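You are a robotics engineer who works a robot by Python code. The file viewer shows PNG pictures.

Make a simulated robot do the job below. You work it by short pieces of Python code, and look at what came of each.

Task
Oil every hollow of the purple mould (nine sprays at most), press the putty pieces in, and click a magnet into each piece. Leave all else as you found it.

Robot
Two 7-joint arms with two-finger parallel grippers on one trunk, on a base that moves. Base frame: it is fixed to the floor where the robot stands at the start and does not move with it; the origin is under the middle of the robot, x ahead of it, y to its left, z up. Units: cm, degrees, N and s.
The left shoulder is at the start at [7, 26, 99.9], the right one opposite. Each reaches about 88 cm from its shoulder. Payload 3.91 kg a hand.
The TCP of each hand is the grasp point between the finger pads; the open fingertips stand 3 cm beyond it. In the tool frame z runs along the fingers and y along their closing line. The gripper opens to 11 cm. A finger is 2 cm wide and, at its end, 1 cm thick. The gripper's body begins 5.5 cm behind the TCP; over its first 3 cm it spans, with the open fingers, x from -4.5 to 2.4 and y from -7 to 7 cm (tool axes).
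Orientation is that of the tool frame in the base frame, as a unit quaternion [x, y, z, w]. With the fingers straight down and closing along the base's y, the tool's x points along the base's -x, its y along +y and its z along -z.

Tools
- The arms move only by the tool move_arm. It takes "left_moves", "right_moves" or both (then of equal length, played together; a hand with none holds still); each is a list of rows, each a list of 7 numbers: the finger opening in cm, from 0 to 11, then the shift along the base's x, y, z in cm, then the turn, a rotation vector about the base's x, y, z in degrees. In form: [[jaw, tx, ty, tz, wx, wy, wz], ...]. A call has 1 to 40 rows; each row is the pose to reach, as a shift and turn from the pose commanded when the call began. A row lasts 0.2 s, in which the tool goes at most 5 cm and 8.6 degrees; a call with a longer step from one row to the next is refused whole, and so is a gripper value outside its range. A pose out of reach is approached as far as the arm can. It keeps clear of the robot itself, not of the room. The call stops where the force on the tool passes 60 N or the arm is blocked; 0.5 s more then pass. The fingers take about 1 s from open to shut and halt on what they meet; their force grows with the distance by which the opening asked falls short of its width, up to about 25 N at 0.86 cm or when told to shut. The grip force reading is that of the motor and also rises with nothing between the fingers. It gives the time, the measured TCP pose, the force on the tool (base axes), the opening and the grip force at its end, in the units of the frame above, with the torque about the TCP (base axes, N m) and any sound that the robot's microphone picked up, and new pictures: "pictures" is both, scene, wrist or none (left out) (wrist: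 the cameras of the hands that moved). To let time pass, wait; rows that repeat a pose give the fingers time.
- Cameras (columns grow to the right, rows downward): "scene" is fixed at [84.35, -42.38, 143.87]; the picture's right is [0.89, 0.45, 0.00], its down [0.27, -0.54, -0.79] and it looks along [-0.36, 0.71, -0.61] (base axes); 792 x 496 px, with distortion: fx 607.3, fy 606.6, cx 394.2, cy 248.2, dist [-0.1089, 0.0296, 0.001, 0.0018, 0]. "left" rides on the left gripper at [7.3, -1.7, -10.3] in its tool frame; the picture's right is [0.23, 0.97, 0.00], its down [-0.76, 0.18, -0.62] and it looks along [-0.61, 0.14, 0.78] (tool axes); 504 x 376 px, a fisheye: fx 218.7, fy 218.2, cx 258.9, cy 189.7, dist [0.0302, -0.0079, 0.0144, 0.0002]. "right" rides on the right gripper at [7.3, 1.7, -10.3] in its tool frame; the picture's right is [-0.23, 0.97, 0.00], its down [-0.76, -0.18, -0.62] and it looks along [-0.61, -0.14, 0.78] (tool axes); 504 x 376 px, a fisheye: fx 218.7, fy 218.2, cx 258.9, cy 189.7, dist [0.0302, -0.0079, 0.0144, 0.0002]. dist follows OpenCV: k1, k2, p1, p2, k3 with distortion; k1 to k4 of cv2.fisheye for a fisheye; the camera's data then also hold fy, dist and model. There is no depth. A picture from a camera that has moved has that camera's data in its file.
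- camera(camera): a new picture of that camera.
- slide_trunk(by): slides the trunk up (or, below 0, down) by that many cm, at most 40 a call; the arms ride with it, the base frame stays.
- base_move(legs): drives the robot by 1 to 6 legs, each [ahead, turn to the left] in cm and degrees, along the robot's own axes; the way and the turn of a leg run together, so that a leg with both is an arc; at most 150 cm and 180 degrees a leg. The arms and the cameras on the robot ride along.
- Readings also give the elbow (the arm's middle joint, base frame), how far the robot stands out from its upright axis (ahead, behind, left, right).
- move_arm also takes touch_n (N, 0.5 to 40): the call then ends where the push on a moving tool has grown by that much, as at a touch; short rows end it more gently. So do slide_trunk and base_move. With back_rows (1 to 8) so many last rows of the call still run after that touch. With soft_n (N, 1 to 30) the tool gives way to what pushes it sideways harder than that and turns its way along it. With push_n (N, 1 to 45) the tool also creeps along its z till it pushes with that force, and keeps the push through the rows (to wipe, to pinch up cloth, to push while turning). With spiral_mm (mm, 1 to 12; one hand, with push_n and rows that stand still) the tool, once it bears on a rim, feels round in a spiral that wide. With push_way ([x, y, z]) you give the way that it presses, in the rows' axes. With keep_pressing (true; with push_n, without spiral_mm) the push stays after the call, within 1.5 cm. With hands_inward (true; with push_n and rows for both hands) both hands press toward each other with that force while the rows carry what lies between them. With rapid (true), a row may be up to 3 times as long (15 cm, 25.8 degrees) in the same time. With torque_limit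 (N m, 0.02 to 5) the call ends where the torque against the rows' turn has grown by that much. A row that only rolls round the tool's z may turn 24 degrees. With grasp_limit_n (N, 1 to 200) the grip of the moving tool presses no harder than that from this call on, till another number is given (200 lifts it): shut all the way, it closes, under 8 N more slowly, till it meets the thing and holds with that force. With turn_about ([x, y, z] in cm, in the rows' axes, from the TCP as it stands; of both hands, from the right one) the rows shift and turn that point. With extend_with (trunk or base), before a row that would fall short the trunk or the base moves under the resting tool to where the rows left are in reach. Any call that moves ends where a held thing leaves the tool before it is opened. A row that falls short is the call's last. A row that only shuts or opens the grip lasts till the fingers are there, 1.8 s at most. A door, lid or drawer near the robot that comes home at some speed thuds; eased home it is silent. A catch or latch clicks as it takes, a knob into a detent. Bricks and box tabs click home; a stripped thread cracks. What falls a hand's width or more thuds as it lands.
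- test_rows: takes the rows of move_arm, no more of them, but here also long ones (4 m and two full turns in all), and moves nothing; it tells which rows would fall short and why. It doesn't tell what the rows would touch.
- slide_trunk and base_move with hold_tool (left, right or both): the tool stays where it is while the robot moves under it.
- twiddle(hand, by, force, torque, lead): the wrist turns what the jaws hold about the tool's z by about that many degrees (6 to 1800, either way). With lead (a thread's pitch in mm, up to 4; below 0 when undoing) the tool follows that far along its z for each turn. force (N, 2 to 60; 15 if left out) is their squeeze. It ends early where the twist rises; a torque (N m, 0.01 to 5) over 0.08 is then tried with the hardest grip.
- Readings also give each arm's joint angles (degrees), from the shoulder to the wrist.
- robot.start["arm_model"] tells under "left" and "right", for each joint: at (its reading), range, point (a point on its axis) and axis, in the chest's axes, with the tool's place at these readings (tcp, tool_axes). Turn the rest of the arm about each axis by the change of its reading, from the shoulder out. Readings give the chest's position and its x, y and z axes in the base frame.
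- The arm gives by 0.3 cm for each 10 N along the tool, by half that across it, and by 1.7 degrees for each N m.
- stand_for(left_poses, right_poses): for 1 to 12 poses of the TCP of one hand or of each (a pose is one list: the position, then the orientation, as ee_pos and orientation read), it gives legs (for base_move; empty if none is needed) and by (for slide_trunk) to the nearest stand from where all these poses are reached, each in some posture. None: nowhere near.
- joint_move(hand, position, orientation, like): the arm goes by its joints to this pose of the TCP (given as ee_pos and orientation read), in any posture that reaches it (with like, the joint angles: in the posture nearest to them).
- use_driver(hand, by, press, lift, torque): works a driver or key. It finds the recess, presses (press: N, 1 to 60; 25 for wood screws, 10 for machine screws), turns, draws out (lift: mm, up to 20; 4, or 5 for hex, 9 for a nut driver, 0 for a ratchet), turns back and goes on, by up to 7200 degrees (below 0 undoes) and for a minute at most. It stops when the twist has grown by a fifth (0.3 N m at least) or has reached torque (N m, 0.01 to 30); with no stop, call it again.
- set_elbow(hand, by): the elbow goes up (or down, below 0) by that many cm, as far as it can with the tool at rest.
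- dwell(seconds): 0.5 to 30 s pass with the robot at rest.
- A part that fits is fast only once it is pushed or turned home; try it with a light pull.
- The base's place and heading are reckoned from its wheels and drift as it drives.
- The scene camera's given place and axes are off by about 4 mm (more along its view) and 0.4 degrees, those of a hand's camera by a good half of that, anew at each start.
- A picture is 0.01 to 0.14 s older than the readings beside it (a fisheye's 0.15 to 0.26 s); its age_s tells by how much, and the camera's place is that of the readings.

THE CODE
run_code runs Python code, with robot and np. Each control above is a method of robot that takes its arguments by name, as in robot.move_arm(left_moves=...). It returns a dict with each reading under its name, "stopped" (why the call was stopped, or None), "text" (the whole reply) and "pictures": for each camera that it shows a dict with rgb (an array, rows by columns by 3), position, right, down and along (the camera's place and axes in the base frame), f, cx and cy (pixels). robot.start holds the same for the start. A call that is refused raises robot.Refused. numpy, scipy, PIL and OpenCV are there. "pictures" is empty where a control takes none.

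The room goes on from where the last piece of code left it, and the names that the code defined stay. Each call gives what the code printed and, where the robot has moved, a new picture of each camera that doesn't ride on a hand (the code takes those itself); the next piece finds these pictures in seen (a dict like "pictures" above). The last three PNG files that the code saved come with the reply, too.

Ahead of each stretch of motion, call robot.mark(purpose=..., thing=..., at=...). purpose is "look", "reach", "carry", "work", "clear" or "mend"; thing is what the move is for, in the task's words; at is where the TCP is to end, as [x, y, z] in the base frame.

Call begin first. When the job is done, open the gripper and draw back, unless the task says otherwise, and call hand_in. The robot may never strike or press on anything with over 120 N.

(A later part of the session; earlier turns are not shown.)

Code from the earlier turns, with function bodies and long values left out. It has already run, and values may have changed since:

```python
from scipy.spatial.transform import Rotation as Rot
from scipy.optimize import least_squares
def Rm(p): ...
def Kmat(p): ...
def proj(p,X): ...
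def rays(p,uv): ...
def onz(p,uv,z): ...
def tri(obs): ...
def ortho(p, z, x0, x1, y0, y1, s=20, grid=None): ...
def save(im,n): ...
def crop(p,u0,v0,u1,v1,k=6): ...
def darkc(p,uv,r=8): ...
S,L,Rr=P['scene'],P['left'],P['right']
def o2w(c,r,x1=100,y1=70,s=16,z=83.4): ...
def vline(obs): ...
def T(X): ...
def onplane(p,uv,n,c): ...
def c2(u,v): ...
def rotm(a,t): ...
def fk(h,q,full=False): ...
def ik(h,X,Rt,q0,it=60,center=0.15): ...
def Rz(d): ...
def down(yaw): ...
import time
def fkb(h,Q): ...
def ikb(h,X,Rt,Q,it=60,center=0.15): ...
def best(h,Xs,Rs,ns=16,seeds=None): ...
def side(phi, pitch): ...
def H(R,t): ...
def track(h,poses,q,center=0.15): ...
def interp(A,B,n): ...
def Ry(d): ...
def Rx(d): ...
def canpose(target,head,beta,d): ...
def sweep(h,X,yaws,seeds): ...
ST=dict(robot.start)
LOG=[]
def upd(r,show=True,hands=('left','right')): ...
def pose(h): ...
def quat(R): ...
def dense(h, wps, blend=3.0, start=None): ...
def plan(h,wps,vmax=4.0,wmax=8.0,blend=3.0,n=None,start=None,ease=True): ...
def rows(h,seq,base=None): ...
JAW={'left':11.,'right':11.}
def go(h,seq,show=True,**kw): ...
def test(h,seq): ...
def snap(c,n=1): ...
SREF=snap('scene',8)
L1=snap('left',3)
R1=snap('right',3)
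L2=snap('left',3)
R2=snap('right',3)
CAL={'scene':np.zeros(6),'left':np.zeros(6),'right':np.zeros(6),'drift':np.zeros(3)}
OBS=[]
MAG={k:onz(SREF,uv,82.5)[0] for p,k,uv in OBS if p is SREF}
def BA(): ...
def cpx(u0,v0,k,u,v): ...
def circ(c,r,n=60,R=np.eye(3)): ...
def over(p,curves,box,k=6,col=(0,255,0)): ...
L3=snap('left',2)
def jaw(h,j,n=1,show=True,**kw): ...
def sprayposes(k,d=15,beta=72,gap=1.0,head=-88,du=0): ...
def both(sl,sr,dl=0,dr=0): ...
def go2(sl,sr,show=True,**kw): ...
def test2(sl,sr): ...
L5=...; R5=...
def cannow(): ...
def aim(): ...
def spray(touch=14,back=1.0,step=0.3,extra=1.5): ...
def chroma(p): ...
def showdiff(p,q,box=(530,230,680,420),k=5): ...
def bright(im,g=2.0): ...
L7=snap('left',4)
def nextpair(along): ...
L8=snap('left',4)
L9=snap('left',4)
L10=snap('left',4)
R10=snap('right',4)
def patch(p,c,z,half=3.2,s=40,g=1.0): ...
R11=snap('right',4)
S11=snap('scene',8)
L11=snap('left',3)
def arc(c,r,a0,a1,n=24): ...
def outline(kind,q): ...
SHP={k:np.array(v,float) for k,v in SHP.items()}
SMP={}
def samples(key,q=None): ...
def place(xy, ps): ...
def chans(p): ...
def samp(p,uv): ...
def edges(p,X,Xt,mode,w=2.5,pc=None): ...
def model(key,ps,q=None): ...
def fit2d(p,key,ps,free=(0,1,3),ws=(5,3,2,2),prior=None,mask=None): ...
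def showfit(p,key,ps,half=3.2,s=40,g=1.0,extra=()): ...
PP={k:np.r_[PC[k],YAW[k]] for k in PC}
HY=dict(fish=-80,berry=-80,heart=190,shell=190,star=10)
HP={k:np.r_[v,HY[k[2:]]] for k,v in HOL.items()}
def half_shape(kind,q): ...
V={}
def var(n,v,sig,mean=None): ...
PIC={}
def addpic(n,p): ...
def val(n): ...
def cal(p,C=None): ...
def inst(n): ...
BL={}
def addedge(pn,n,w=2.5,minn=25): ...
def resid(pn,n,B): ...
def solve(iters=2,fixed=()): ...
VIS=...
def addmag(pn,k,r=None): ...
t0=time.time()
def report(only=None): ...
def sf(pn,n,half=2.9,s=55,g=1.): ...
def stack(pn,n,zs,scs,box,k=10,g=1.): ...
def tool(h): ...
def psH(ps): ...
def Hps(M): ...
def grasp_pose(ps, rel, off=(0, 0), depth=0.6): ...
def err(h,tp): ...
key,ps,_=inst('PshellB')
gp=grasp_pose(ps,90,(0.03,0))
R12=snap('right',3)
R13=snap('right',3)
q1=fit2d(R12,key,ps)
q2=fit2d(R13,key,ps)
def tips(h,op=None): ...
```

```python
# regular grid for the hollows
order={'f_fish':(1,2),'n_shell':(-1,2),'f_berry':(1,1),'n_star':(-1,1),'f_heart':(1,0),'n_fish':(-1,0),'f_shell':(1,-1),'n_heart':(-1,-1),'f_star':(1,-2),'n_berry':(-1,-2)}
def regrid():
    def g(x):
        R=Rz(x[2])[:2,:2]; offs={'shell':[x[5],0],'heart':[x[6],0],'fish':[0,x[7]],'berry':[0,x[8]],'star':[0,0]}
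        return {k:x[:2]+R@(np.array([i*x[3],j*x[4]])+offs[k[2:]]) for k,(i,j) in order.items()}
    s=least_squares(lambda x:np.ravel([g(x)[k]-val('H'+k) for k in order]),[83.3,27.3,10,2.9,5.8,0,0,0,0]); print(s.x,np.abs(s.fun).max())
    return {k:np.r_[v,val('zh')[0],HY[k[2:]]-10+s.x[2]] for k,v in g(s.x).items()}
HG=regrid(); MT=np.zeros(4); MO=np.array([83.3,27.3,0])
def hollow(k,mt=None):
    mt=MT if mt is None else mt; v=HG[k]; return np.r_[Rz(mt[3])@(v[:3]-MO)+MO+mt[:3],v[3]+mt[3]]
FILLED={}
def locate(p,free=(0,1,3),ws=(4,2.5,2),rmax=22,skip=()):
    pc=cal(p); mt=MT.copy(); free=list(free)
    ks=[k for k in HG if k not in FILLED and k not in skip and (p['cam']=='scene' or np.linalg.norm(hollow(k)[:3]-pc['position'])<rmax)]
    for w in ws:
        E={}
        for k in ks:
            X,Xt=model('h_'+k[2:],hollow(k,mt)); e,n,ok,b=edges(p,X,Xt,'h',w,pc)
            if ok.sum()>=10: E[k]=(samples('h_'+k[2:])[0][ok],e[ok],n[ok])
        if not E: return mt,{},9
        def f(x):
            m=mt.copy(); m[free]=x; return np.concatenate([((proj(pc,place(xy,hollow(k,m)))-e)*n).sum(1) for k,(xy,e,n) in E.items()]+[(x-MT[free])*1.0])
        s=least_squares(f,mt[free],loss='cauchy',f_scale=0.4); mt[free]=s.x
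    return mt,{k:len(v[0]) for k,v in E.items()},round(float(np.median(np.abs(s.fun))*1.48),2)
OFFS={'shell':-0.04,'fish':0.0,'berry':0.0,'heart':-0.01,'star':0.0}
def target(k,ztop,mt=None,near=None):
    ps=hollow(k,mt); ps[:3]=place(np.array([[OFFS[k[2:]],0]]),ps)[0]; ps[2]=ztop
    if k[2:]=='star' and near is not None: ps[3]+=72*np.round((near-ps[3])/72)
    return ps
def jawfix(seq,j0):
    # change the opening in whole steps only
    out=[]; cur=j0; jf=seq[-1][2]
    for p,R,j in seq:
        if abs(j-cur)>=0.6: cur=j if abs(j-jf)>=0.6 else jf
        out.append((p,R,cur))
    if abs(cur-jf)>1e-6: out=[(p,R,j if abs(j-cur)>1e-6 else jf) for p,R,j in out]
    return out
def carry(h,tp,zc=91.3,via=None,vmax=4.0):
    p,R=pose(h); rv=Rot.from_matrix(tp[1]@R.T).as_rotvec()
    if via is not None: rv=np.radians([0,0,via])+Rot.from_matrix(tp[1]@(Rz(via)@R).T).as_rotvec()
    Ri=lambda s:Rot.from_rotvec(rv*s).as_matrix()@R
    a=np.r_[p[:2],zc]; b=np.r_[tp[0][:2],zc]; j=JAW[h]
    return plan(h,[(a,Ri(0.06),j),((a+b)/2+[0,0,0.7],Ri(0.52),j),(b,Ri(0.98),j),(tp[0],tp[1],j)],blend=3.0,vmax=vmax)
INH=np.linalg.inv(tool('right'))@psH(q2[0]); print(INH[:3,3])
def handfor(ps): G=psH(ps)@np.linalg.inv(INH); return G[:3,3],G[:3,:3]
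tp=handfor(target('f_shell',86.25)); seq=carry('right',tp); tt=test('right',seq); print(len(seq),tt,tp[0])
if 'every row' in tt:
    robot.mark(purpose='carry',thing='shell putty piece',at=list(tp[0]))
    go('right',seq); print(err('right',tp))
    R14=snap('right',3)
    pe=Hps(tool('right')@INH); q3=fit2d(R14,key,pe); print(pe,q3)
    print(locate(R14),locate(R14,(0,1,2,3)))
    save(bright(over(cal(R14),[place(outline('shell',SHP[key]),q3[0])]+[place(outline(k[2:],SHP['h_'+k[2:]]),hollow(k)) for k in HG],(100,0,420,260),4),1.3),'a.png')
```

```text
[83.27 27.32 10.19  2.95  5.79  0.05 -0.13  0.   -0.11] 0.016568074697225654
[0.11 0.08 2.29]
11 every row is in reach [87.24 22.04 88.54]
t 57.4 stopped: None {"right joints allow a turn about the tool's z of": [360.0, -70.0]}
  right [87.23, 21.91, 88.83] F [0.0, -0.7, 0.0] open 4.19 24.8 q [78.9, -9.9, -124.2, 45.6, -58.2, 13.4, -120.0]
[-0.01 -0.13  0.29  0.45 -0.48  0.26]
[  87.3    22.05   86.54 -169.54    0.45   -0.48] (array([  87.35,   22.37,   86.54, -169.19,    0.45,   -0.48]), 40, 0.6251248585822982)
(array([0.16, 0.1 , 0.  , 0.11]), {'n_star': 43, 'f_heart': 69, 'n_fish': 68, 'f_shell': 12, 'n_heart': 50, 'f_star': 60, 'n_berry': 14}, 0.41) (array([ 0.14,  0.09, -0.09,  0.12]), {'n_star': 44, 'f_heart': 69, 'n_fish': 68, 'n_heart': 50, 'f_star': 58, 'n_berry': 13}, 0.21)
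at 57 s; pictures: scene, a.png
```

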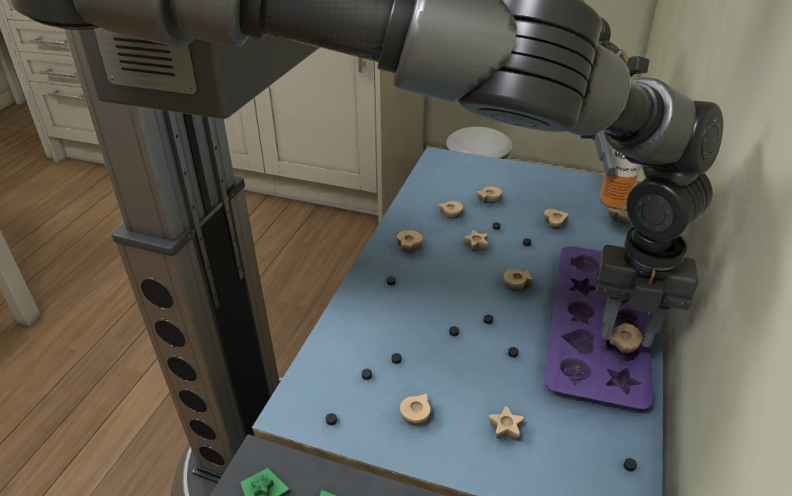

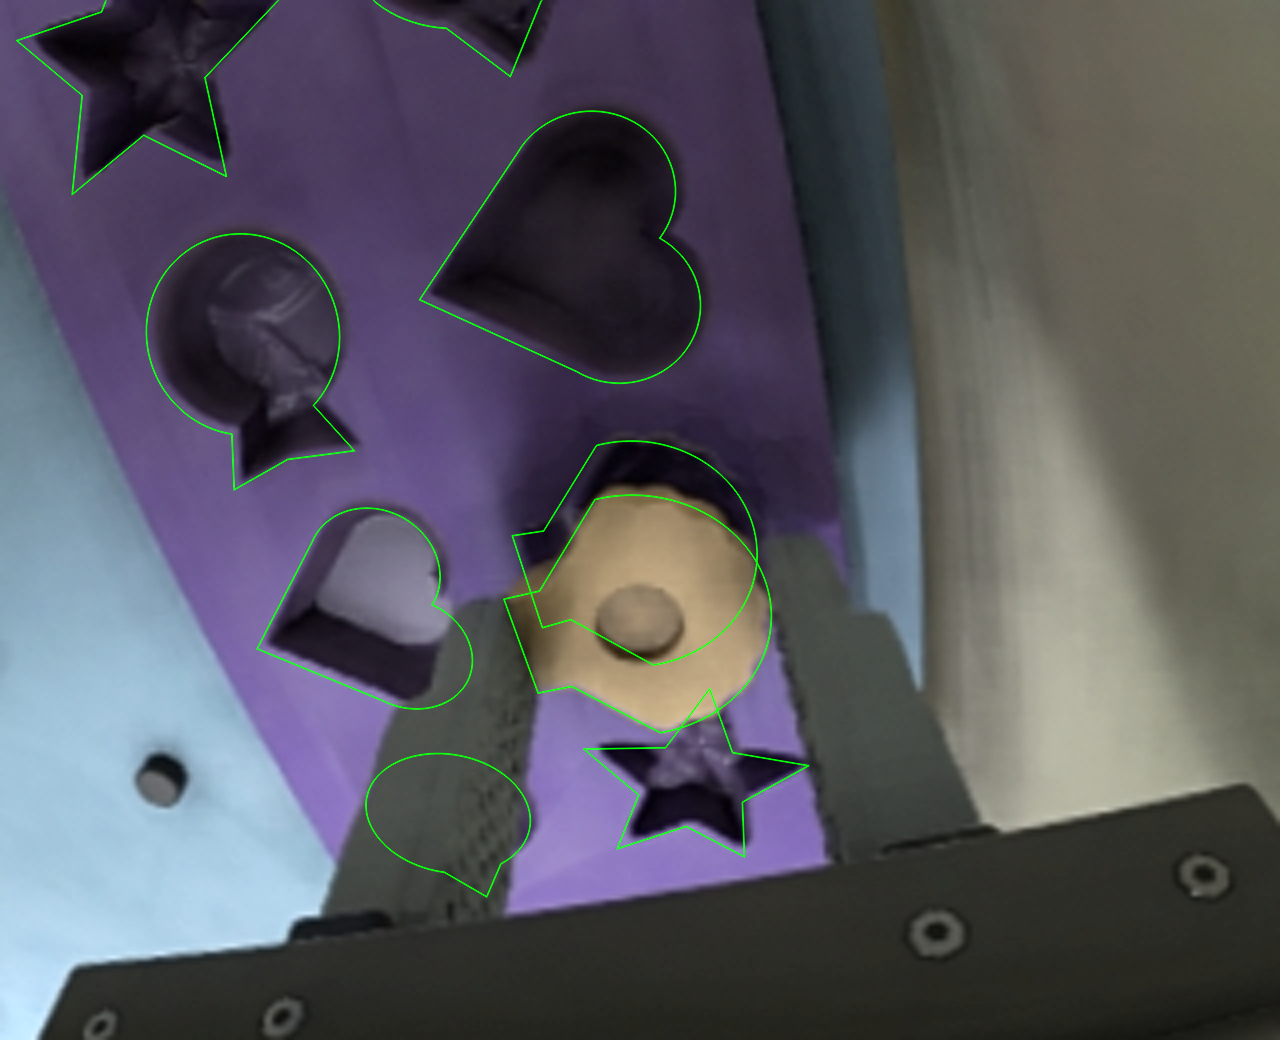

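```python
r=robot.camera(camera='right'); print({k:v for k,v in r.items() if k!='pictures'}); p=r['pictures']['right']; print({k:v for k,v in p.items() if k!='rgb'})
def camH(p): return H(Rm(p).T,p['position'])
for q in (Rr,R11,R12,R13,R14): 
    M=np.linalg.inv(H(q['tool'][1],q['tool'][0]))@camH(q); print(np.round(M[:3,3],3),np.round(Rot.from_matrix(M[:3,:3]).as_rotvec(degrees=True),2),q['age_s'],q['position'])
```

```text
{'stopped': None, 'text': 'taken', 'taken': ''}
{'position': array([87.66, 29.36, 98.96]), 'right': array([ 1.  , -0.05,  0.  ]), 'down': array([-0.04, -0.79,  0.62]), 'along': array([-0.03, -0.62, -0.79]), 'f': 218.7, 'cx': 258.9, 'cy': 189.7, 'fy': 218.2, 'dist': array([ 0.03, -0.01,  0.01,  0.  ]), 'model': 'fisheye', 'age_s': 0.201}
[  7.17   1.74 -10.38] [-27.44 -34.57  98.72] 0.192 [ 24.25  -2.   117.12]
[  7.09   1.61 -10.26] [-27.42 -34.67  98.63] 0.193 [ 54.5   19.01 101.68]
[  7.25   1.75 -10.47] [-27.5  -34.51  98.76] 0.207 [55.52 20.02 96.61]
[  7.23   1.74 -10.47] [-27.48 -34.46  98.75] 0.205 [55.5  20.05 96.61]
[  7.3    1.8  -10.09] [-27.37 -34.51  98.65] 0.201 [87.66 29.36 98.96]
at 57 s; pictures: none, as the robot has not moved
```

```python
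def meanH(Ms): return H(Rot.from_matrix([M[:3,:3] for M in Ms]).mean().as_matrix(),np.mean([M[:3,3] for M in Ms],0))
MOUNT={}
for h,ps_ in dict(left=[L,L1,L2,L3,L5,L7,L8,L9,L10,L11],right=[Rr,R1,R2,R5,R10,R11,R12,R14]).items():
    Ms=[np.linalg.inv(H(q['tool'][1],q['tool'][0]))@camH(q) for q in ps_]; MOUNT[h]=meanH(Ms); print(h,MOUNT[h][:3,3],np.std([M[:3,3] for M in Ms],0)); print(np.round(MOUNT[h][:3,:3].T,4).tolist())
def rawpose(h): return np.array(ST[h+'_ee_pos'],float),Rot.from_quat(ST[h+'_orientation']).as_matrix()
def toolof(p): 
    G=camH(p)@np.linalg.inv(MOUNT[p['cam']]); G[:3,:3]=Rot.from_matrix(G[:3,:3]).as_matrix(); return G
addpic('R12',R12); addpic('R14',R14)
VIS['R12']=['PshellB']; VIS['R14']=['Hn_star','Hf_heart','Hn_fish','Hn_heart','Hf_star']
for pn,ks in {'R12':['m5'],'R14':['m9']}.items(): print(pn,[addmag(pn,k) for k in ks])
for w in (3,2):
    for pn,ns in VIS.items():
        for n in ns: addedge(pn,n,w)
    solve(2)
report(['R0','R1','R2','R5','R10','R11','R12','R14'])
for n in ['scene','drift','left','right','zp','zh','zm','mh']: print(n,val(n))
```

```text
left [  7.25  -1.69 -10.27] [0.09 0.06 0.08]
[[0.2268, 0.9739, 0.0008], [-0.7617, 0.1779, -0.6231], [-0.607, 0.1407, 0.7821]]
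right [  7.27   1.77 -10.3 ] [0.1  0.07 0.13]
[[-0.2272, 0.9738, -0.0005], [-0.7613, -0.1779, -0.6235], [-0.6073, -0.1413, 0.7818]]
R12 [array([0.83, 0.26])]
R14 [array([ 1.39, -1.32])]
R0 [ 0.01 -0.02  0.01 -0.06  0.03  0.03] Mm7:0.17 Mm6:0.12 Mm5:0.24 Mm2:0.15 Mm3:0.19
R1 [ 0.02 -0.01  0.   -0.01 -0.08 -0.03] Mm7:0.13 Mm6:0.09 Mm5:0.18 Mm4:0.06 Mm8:0.24 Mm9:0.08 Mm1:0.15
R2 [-0.01 -0.   -0.02 -0.01  0.01  0.02] Mm10:0.14 Mm9:0.09 Mm8:0.13 Mm4:0.01 Mm5:0.10 Mm1:0.15 Mm2:0.21 PshellB:0.24 PfishB:0.39 PstarA:0.32 Hn_berry:0.27 Hn_heart:0.24 Hf_shell:0.38 Hf_heart:0.25
R5 [-0.04 -0.01 -0.02 -0.01  0.12 -0.03] PfishA:0.23 PberryA:0.27
R10 [ 0.03  0.02  0.02  0.06 -0.12 -0.01] Mm2:0.08 Mm3:0.05 Mm1:0.08 PfishB:0.30 PstarA:0.33 PshellA:0.20
R11 [ 0.05 -0.01 -0.   -0.   -0.08  0.02] Mm5:0.09 Mm8:0.32 Mm9:0.27 PshellB:0.29 PfishB:0.19 Hn_fish:0.18 Hn_heart:0.16
R12 [-0.01 -0.02  0.02 -0.03  0.02 -0.  ] Mm5:0.15 PshellB:0.38
R14 [-0.05  0.04 -0.03  0.07  0.1   0.02] Mm9:0.17 Hn_star:0.19 Hf_heart:0.17 Hn_fish:0.21 Hn_heart:0.16 Hf_star:0.20
scene [ 0.02 -0.13 -0.1   0.17  0.04 -0.3 ]
drift [0.63 0.34 0.3 ]
left [-0.04  0.08  0.44  0.07 -0.24  0.1 ]
right [-0.13  0.07  0.04  0.2   0.02  0.2 ]
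zp [83.84]
zh [83.65]
zm [82.4]
mh [0.34]
at 57 s; pictures: none, as the robot has not moved
```

```python
for h,s in (('left',-1),('right',1)): MOUNT[h][:3,3]=0.5*MOUNT[h][:3,3]+0.5*np.array([7.3,1.7*s,-10.3])
_TC={}
def pose(h):
    k=(h,ST['time'],len(LOG))
    if k not in _TC:
        p=robot.camera(camera=h)['pictures'][h]; p['cam']=h; G=toolof(p); _TC[k]=(G[:3,3].copy(),G[:3,:3].copy())
    return _TC[k][0].copy(),_TC[k][1].copy()
ZP=float(val('zp')[0]); ZH=float(val('zh')[0]); HG=regrid()
def bare(p): q={k:v for k,v in p.items() if k!='name'}; return q
q2=fit2d(bare(R13),key,inst('PshellB')[1]); INH=np.linalg.inv(toolof(R13))@psH(q2[0]); print('in hand',INH[:3,3])
pe=Hps(tool('right')@INH); q3=fit2d(bare(R14),key,pe); print(pe,q3)
mt=locate(bare(R14),(0,1,2,3)); print(mt)
print(pose('right')[0],rawpose('right')[0])
m=mt[0]*0.5; m[2]=0
tp=handfor(target('f_shell',85.0,m)); print(tp[0], err('right',tp))
def descend(h,tp,dz,step=0.12,j=None,pre=True):
    j=JAW[h] if j is None else j; p,R=pose(h); seq=[]
    if pre: seq=[(tp[0]+[0,0,(p[2]-tp[0][2])*s],tp[1],j) for s in (0.7,0.33,0.)]
    n=int(np.ceil(dz/step)); return seq+[(tp[0]-[0,0,dz*(i+1)/n],tp[1],j) for i in range(n)]
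robot.mark(purpose='work',thing='press the shell putty piece into its hollow',at=list(tp[0]-[0,0,0.8]))
r=go('right',descend('right',tp,1.4),touch_n=10); print(r['right_moment'])
print('tool',pose('right')[0],'piece',Hps(tool('right')@INH))
R15=snap('right',3); S15=snap('scene',4)
save(bright(crop(R15,160,80,360,240,6),1.4),'a.png'); save(bright(crop(S15,580,310,670,400,10),1.4),'b.png')
```

```text
[83.32 27.32 10.24  2.95  5.79  0.06 -0.12  0.   -0.11] 0.015944287428741433
in hand [0.11 0.04 2.48]
[  87.31   22.08   86.13 -169.09    0.47   -0.34] (array([  87.31,   22.06,   86.13, -168.66,    0.47,   -0.34]), 45, 0.5612255141547953)
(array([ 0.08,  0.03, -0.06,  0.12]), {'n_star': 45, 'f_heart': 69, 'n_fish': 68, 'n_heart': 50, 'f_star': 59, 'n_berry': 14}, 0.2)
[87.29 21.95 88.61] [87.23 21.91 88.83]
[87.38 22.08 87.48] [-0.09 -0.13  1.13  0.47 -0.34  0.61]
t 61.1 stopped: stopped in row 15 (right hand): the force on the tool changed by as much as was asked; the commanded pose now lies on the row's line, as far along as the tool got {"right joints allow a turn about the tool's z of": [360.0, -70.0]}
  right [87.28, 22.29, 86.59] F [0.2, -1.3, -0.1] open 4.19 25.1 q [75.6, -13.7, -128.0, 36.8, -57.3, 16.9, -121.7]
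[-0.04, 0.02, -0.02]
tool [87.36 22.14 86.54] piece [  87.39   22.23   84.06 -170.05   -0.41   -0.42]
at 61 s; pictures: scene, a.png, b.png
```

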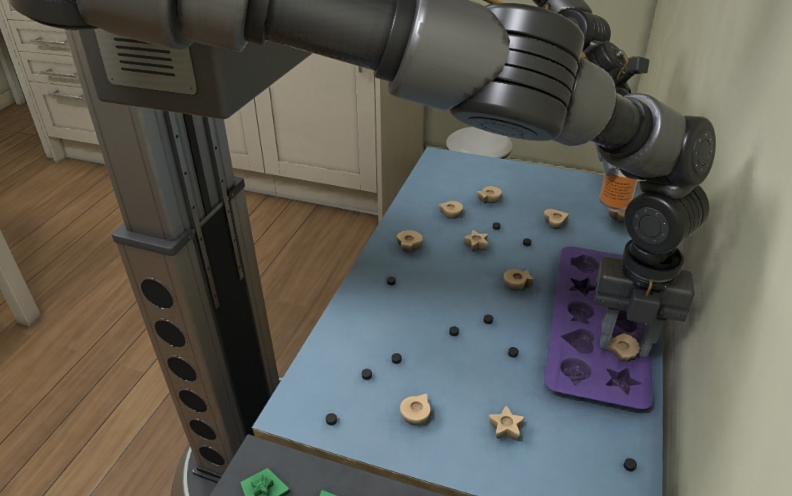

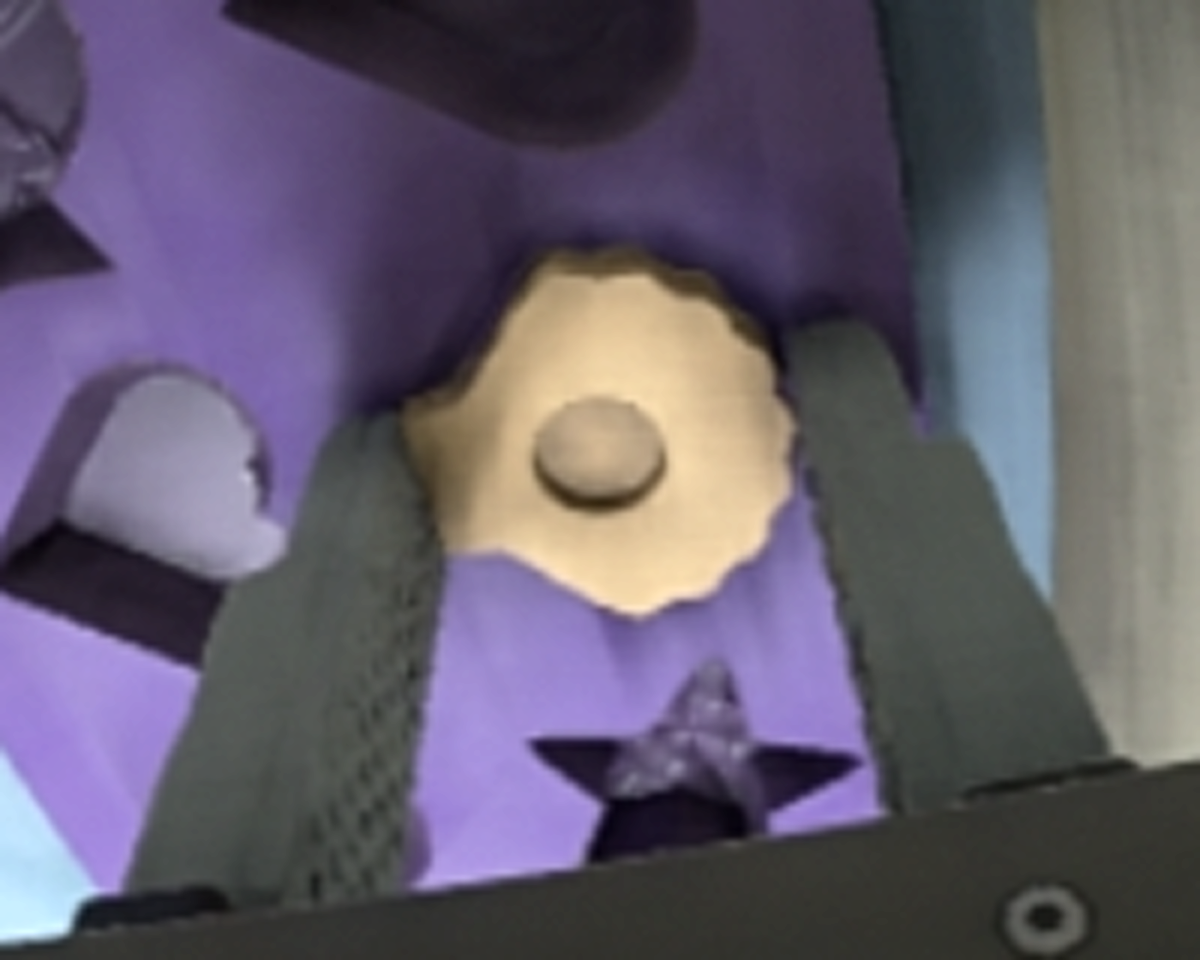

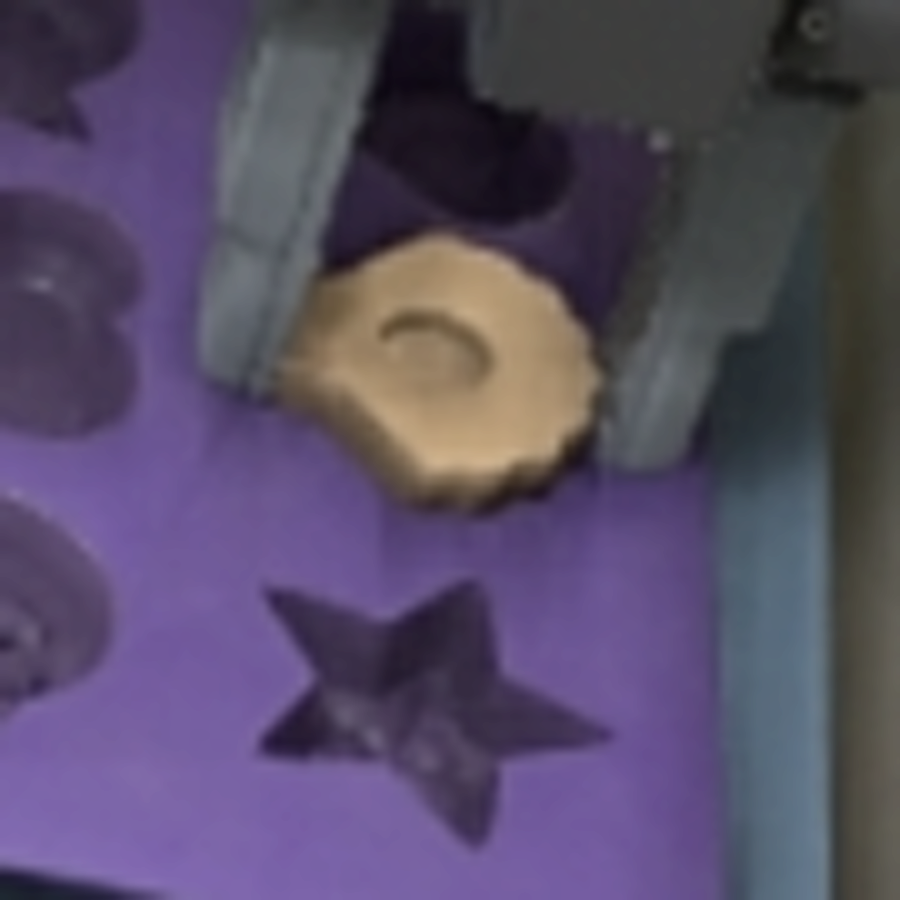

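```python
pe=Hps(tool('right')@INH)
print('scene fit',fit2d(S15,key,pe,free=(0,1,3)))
print('hand fit',fit2d(R15,key,pe,free=(0,1,3)),fit2d(R15,key,pe,free=(0,1,2,3)))
print(locate(R15,(0,1,2,3)),locate(S15))
cv_=tips('right')+[place(outline('shell',SHP[key]),pe),place(outline('shell',SHP['h_shell']),hollow('f_shell'))]
save(bright(over(cal(S15),cv_,(590,320,665,375),16),1.4),'a.png')
save(bright(over(cal(R15),cv_,(195,110,325,200),10),1.6),'b.png')
```

```text
scene fit (array([  87.42,   22.45,   84.06, -169.56,   -0.41,   -0.42]), 53, 0.191129957224967)
hand fit (array([  87.41,   22.19,   84.06, -170.9 ,   -0.41,   -0.42]), 56, 0.5087759618774522) (array([  87.41,   22.17,   84.03, -170.87,   -0.41,   -0.42]), 56, 0.4365208418194907)
(array([ 0.02,  0.01, -0.02, -0.15]), {'n_star': 44, 'f_heart': 69, 'n_fish': 68, 'f_shell': 10, 'n_heart': 50, 'f_star': 48, 'n_berry': 10}, 0.26) (array([ 0.  , -0.01,  0.  ,  0.02]), {'n_shell': 53, 'n_star': 58, 'f_heart': 21, 'n_fish': 68, 'n_heart': 69, 'f_star': 67, 'n_berry': 60}, 0.18)
at 61 s; pictures: a.png, b.png
```

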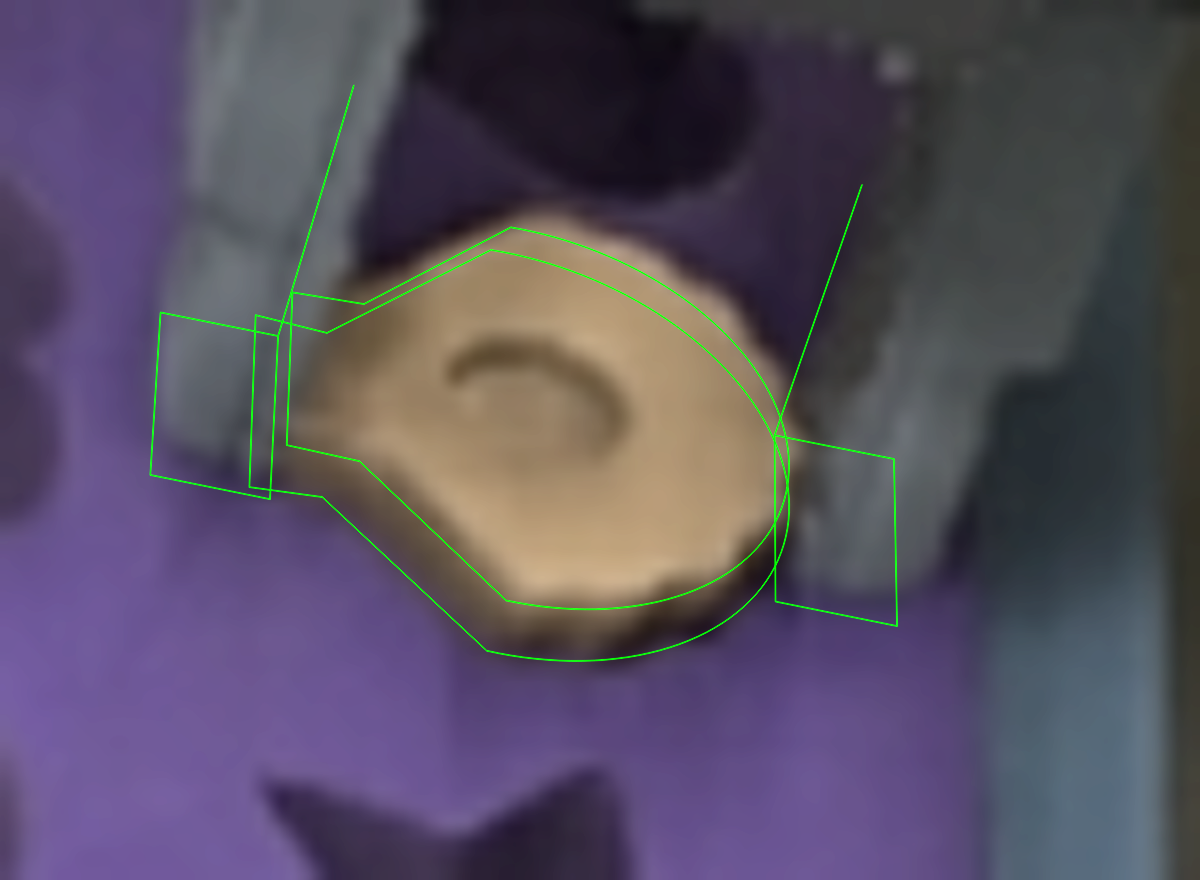

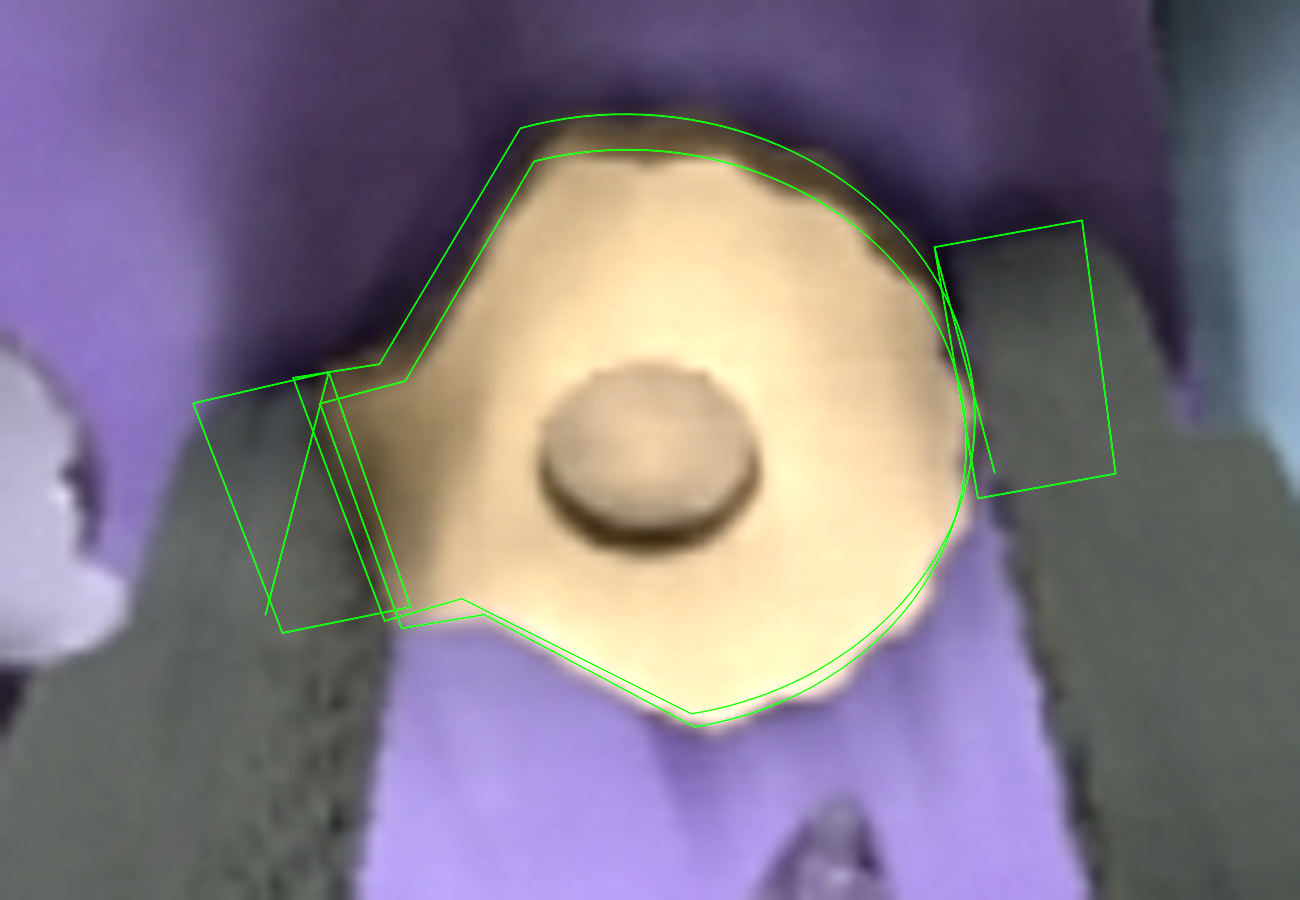

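```python
r=robot.move_arm(right_moves=[[0,0,0,0,0,0,0]]*5,push_n=30); upd(r); print(r['text'][:1500])
print('tool',pose('right')[0],'piece',Hps(tool('right')@INH))
R16=snap('right',3); S16=snap('scene',4)
pe=Hps(tool('right')@INH)
print('scene fit',fit2d(S16,key,pe,free=(0,1,3)))
print('hand fit',fit2d(R16,key,pe,free=(0,1,3)),locate(R16,(0,1,2,3)))
save(np.hstack([bright(crop(S15,595,320,660,375,11),1.4),bright(crop(S16,595,320,660,375,11),1.4)]),'a.png')
save(np.hstack([bright(crop(R15,200,110,320,200,6),1.4),bright(crop(R16,200,110,320,200,6),1.4)]),'b.png')
```

```text
t 62.2 stopped: None {"right joints allow a turn about the tool's z of": [310.0, -60.0]}
  left [79.61, 46.96, 99.1] F [0.2, -0.1, -1.4] open 4.94 25.8 q [57.2, 55.3, -91.1, 91.5, -7.9, 24.9, -124.9]
  right [87.29, 22.28, 86.58] F [-5.1, -6.0, 29.6] open 4.19 24.4 q [74.9, -14.6, -129.1, 34.1, -56.8, 18.8, -122.7]
time: 62.2
left_ee_pos: [79.61, 46.96, 99.1]
left_orientation: [0.709, -0.429, 0.481, 0.286]
left_wrist_force: [0.2, -0.1, -1.4]
left_mean force: [-0.15, 0.26, -2.02]
left_moment: [0.0, 0.0, 0.0]
left_opening: 4.94
left_gripper_force: 25.8
left_joint angles: [57.2, 55.3, -91.1, 91.5, -7.9, 24.9, -124.9]
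left_elbow: [48.22, 75.47, 121.93]
right_ee_pos: [87.29, 22.28, 86.58]
right_orientation: [0.644, 0.765, -0.001, 0.001]
right_wrist_force: [-5.1, -6.0, 29.6]
right_mean force: [-3.15, -3.3, 22.13]
right_moment: [0.14, 0.01, 0.11]
right_opening: 4.19
right_gripper_force: 24.4
right_joint angles: [74.9, -14.6, -129.1, 34.1, -56.8, 18.8, -122.7]
right_elbow: [71.11, 8.12, 123.67]
right joints allow a turn about the tool's z of: [310.0, -60.0]
trunk travel left (down, up): [-86.1, 7.9]
robot x, y, heading: [28.46, 16.89, 7.5]
stands out: [64.6, 28.4, 62.3, 33.0]
chest position: [28.15, 16.66, 135.07]
chest axes: [[0.9912, 0.1321, 0.0034], [-0.1321, 0.9912, 0.0002], [-0.0034, -0.0006, 1.0]]
tool [87.34 22.37 86.64] piece [  87.36   22.48   84.16 -169.85   -0.02   -0.29]
scene fit (array([  87.42,   22.34,   84.16, -169.53,   -0.02,   -0.29]), 54, 0.19944834668093941)
hand fit (array([  87.39,   22.44,   84.16, -170.63,   -0.02,   -0.29]), 54, 0.4326805574967849) (array([-0.02,  0.24,  0.11,  0.05]), {'n_star': 45, 'f_heart': 68, 'n_fish': 68, 'n_heart': 50, 'f_star': 46, 'n_berry': 10}, 0.23)
at 62 s; pictures: scene, a.png, b.png
```

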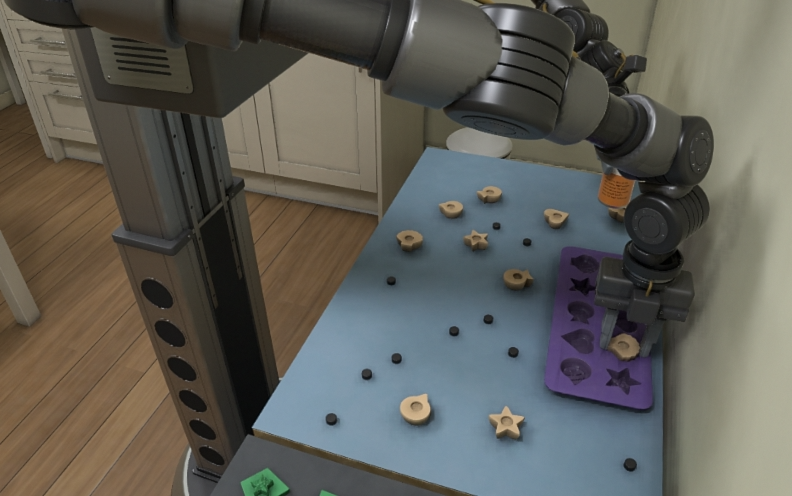

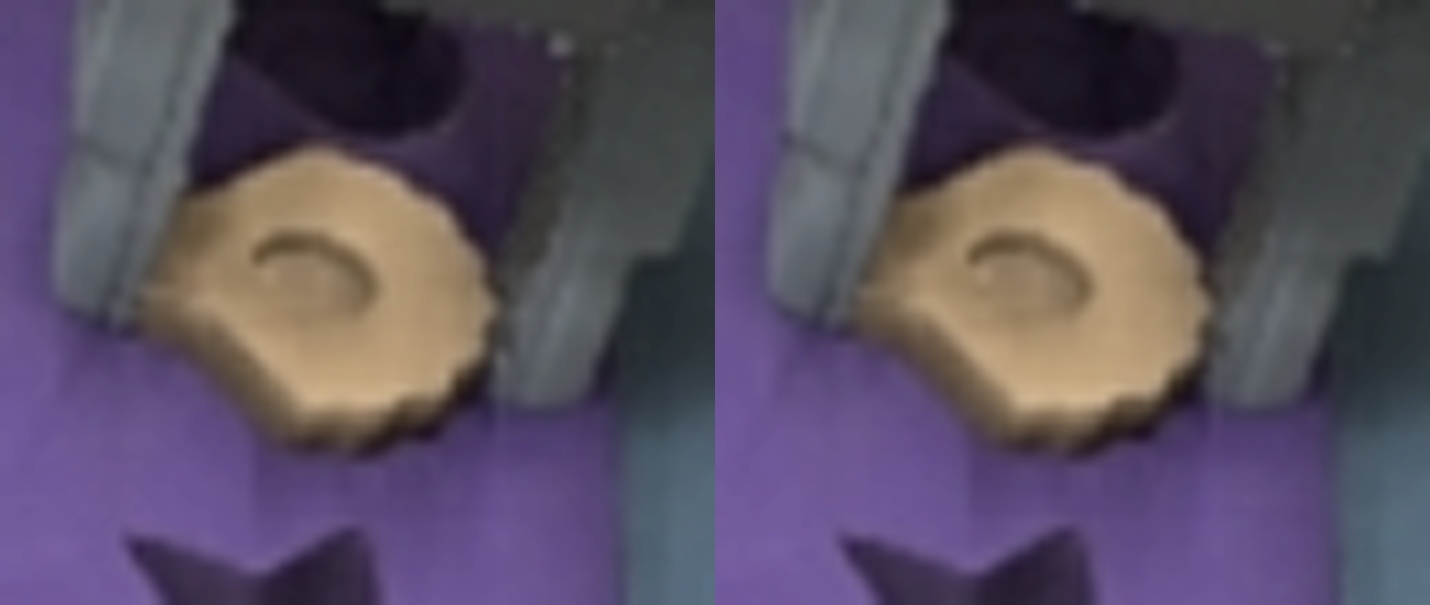

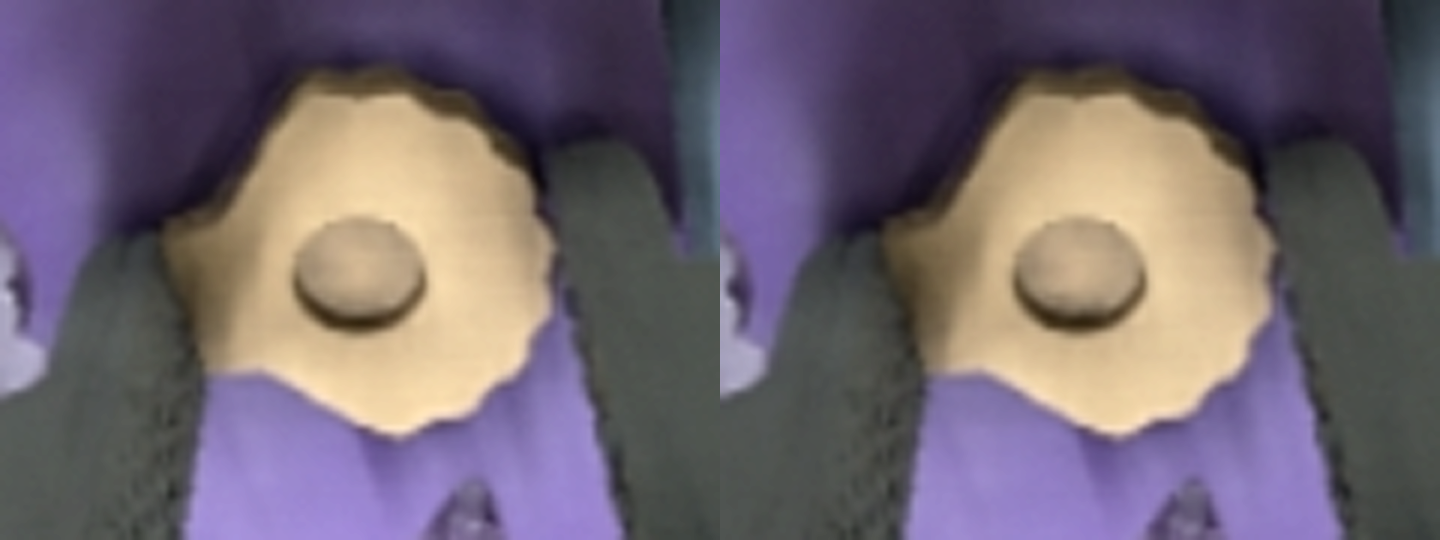

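```python
robot.mark(purpose='work',thing='check the shell putty piece with a light pull',at=[87.35,22.15,86.8])
r=robot.move_arm(right_moves=[[0,-0.03,-0.04,0.45,0,0,0],[0,-0.06,-0.08,0.85,0,0,0],[0,-0.07,-0.09,1.05,0,0,0],[0,-0.07,-0.09,1.05,0,0,0],[0,-0.07,-0.09,1.05,0,0,0]]); upd(r,True,('right',)); print(r.get('right_mean force'),r['right_moment'])
print('tool',pose('right')[0],'piece',Hps(tool('right')@INH))
R17=snap('right',3); S17=snap('scene',4)
pe=Hps(tool('right')@INH)
print('scene fit',fit2d(S17,key,pe,free=(0,1,3)),locate(S17))
print('hand fit',fit2d(R17,key,pe,free=(0,1,3)),locate(R17,(0,1,2,3)))
save(np.hstack([bright(crop(S15,595,320,660,415,10),1.4),bright(crop(S17,595,320,660,415,10),1.4)]),'a.png')
save(np.hstack([bright(crop(R15,200,110,320,200,6),1.4),bright(crop(R17,200,110,320,200,6),1.4)]),'b.png')
```

```text
t 63.3 stopped: None {"right joints allow a turn about the tool's z of": [360.0, -60.0]}
  right [87.3, 22.28, 86.59] F [1.2, 1.2, 4.8] open 4.19 25.2 q [75.6, -13.4, -127.8, 37.1, -57.1, 17.0, -121.8]
[0.26, 0.53, 4.81] [0.11, -0.14, 0.04]
tool [87.35 22.37 86.64] piece [  87.37   22.48   84.16 -169.84   -0.1    -0.2 ]
scene fit (array([  87.42,   22.34,   84.16, -169.63,   -0.1 ,   -0.2 ]), 54, 0.2020114255577869) (array([ 0.  , -0.01,  0.  ,  0.04]), {'n_shell': 54, 'n_star': 58, 'f_heart': 20, 'n_fish': 68, 'n_heart': 69, 'f_star': 67, 'n_berry': 60}, 0.17)
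hand fit (array([  87.39,   22.44,   84.16, -170.59,   -0.1 ,   -0.2 ]), 54, 0.4771021606764869) (array([-0.03,  0.25,  0.1 ,  0.07]), {'n_star': 45, 'f_heart': 68, 'n_fish': 68, 'n_heart': 50, 'f_star': 47, 'n_berry': 10}, 0.21)
at 63 s; pictures: scene, a.png, b.png
```

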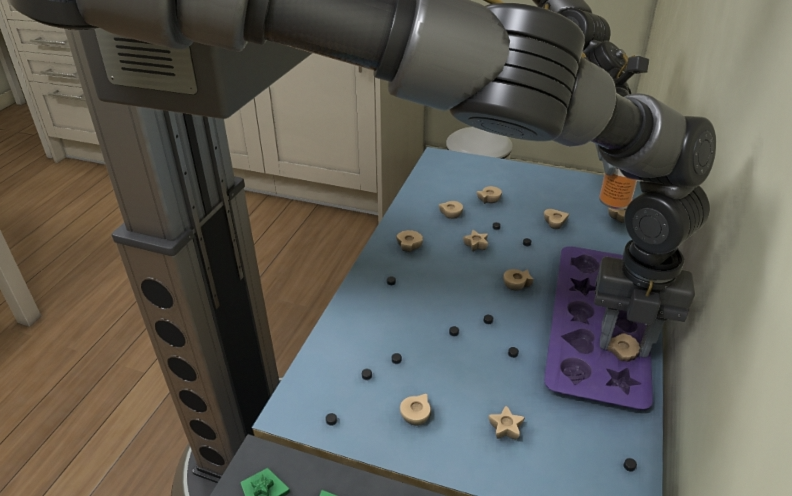

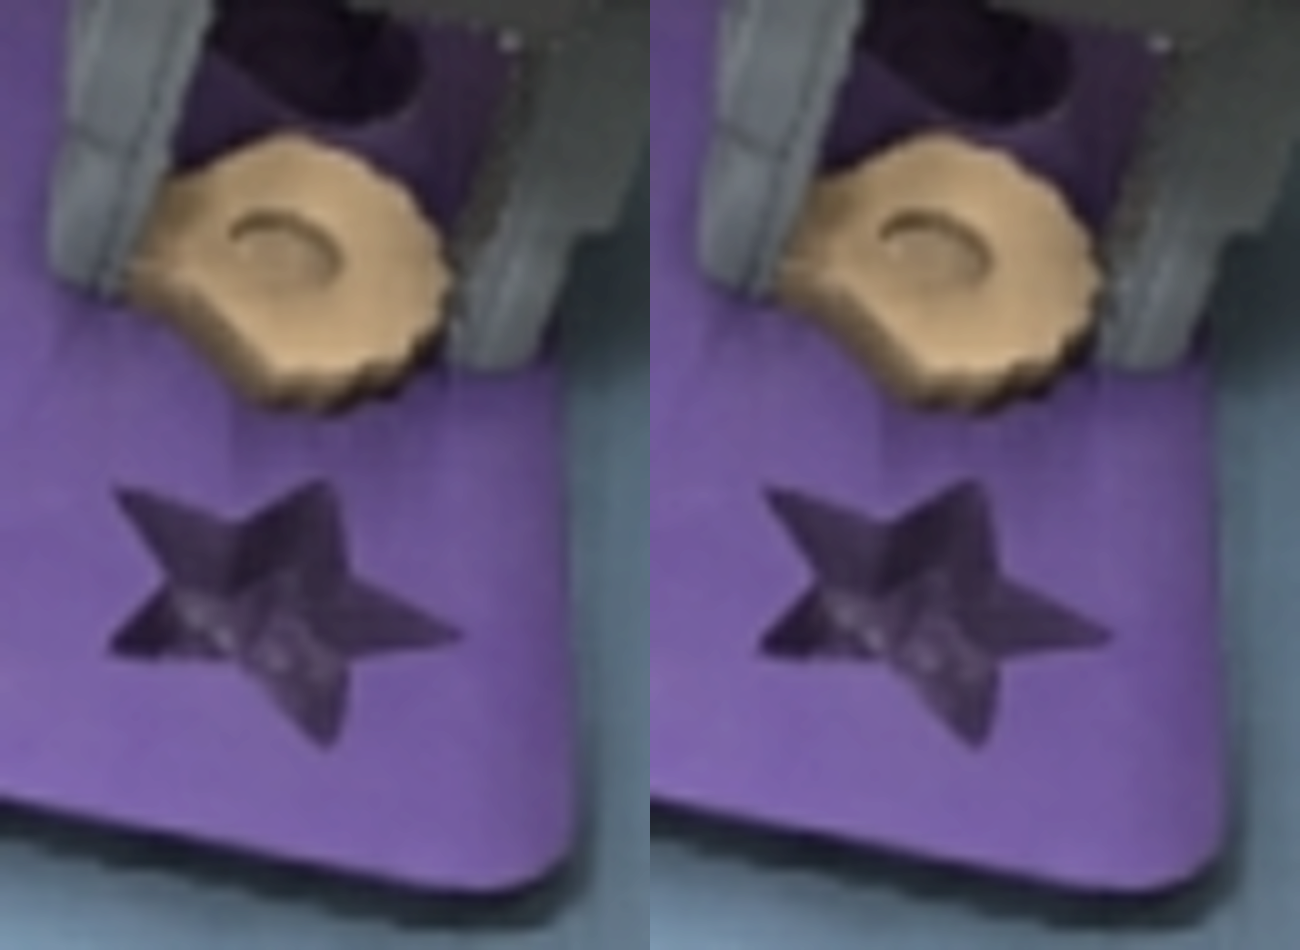

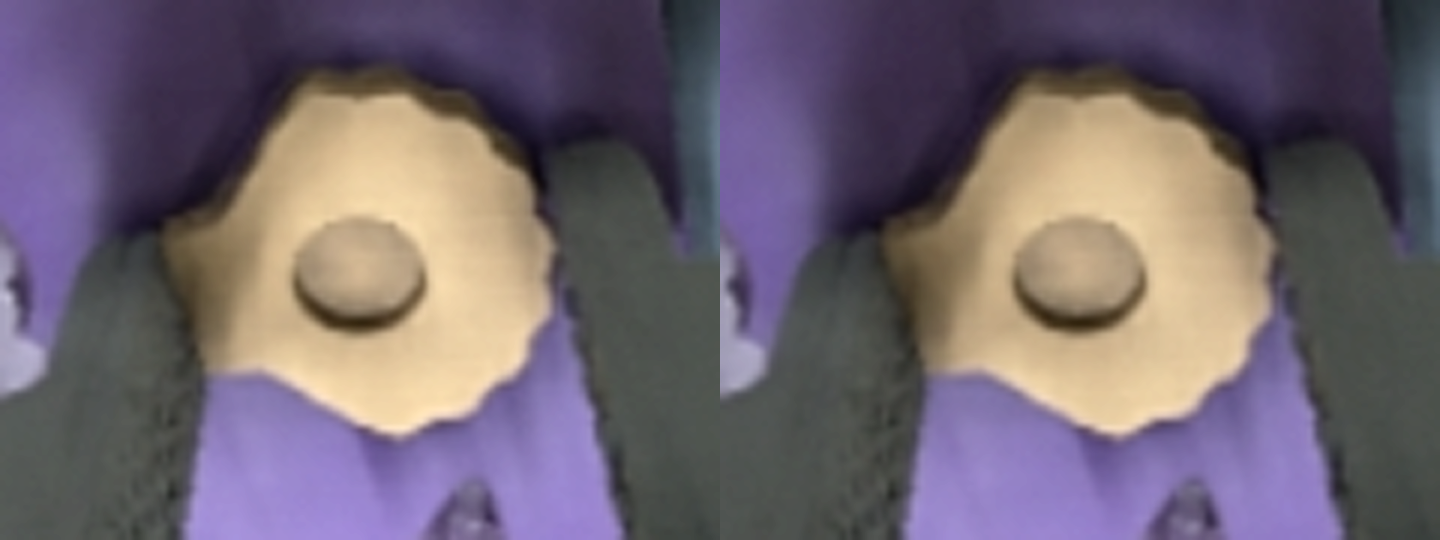

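```python
r=robot.move_arm(right_moves=[[0,0,0,0.25,0,0,0]]+[[0,0,0,0.42,0,0,0]]*4); upd(r,True,('right',)); print(r.get('right_mean force'),r['right_moment'])
print('tool',pose('right')[0],'piece',Hps(tool('right')@INH))
R18=snap('right',3); S18=snap('scene',4)
pe=Hps(tool('right')@INH)
print('scene fit',fit2d(S18,key,pe,free=(0,1,3)),locate(S18))
print('hand fit',fit2d(R18,key,pe,free=(0,1,3)),locate(R18,(0,1,2,3)))
save(np.hstack([bright(crop(S15,595,320,660,415,10),1.4),bright(crop(S18,595,320,660,415,10),1.4)]),'a.png')
save(np.hstack([bright(crop(R15,200,110,320,200,6),1.4),bright(crop(R18,200,110,320,200,6),1.4)]),'b.png')
```

```text
t 64.4 stopped: None {"right joints allow a turn about the tool's z of": [360.0, -70.0]}
  right [87.29, 22.18, 86.8] F [-0.4, 0.0, -0.1] open 4.19 24.7 q [75.9, -13.3, -127.7, 37.5, -57.6, 17.1, -121.6]
[-0.31, 0.21, -0.07] [0.03, 0.02, 0.0]
tool [87.21 22.04 86.87] piece [  87.21   22.13   84.39 -170.11   -0.38    0.2 ]
scene fit (array([  87.28,   22.13,   84.39, -169.72,   -0.38,    0.2 ]), 50, 0.16614159443533436) (array([0.  , 0.  , 0.  , 0.04]), {'n_shell': 52, 'n_star': 58, 'f_heart': 21, 'n_fish': 68, 'n_heart': 69, 'f_star': 67, 'n_berry': 60}, 0.18)
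hand fit (array([  87.24,   22.09,   84.39, -171.02,   -0.38,    0.2 ]), 55, 0.5495883014778506) (array([-0.01,  0.05,  0.2 , -0.1 ]), {'n_star': 43, 'f_heart': 69, 'n_fish': 68, 'n_heart': 50, 'f_star': 49, 'n_berry': 13}, 0.21)
at 64 s; pictures: scene, a.png, b.png
```

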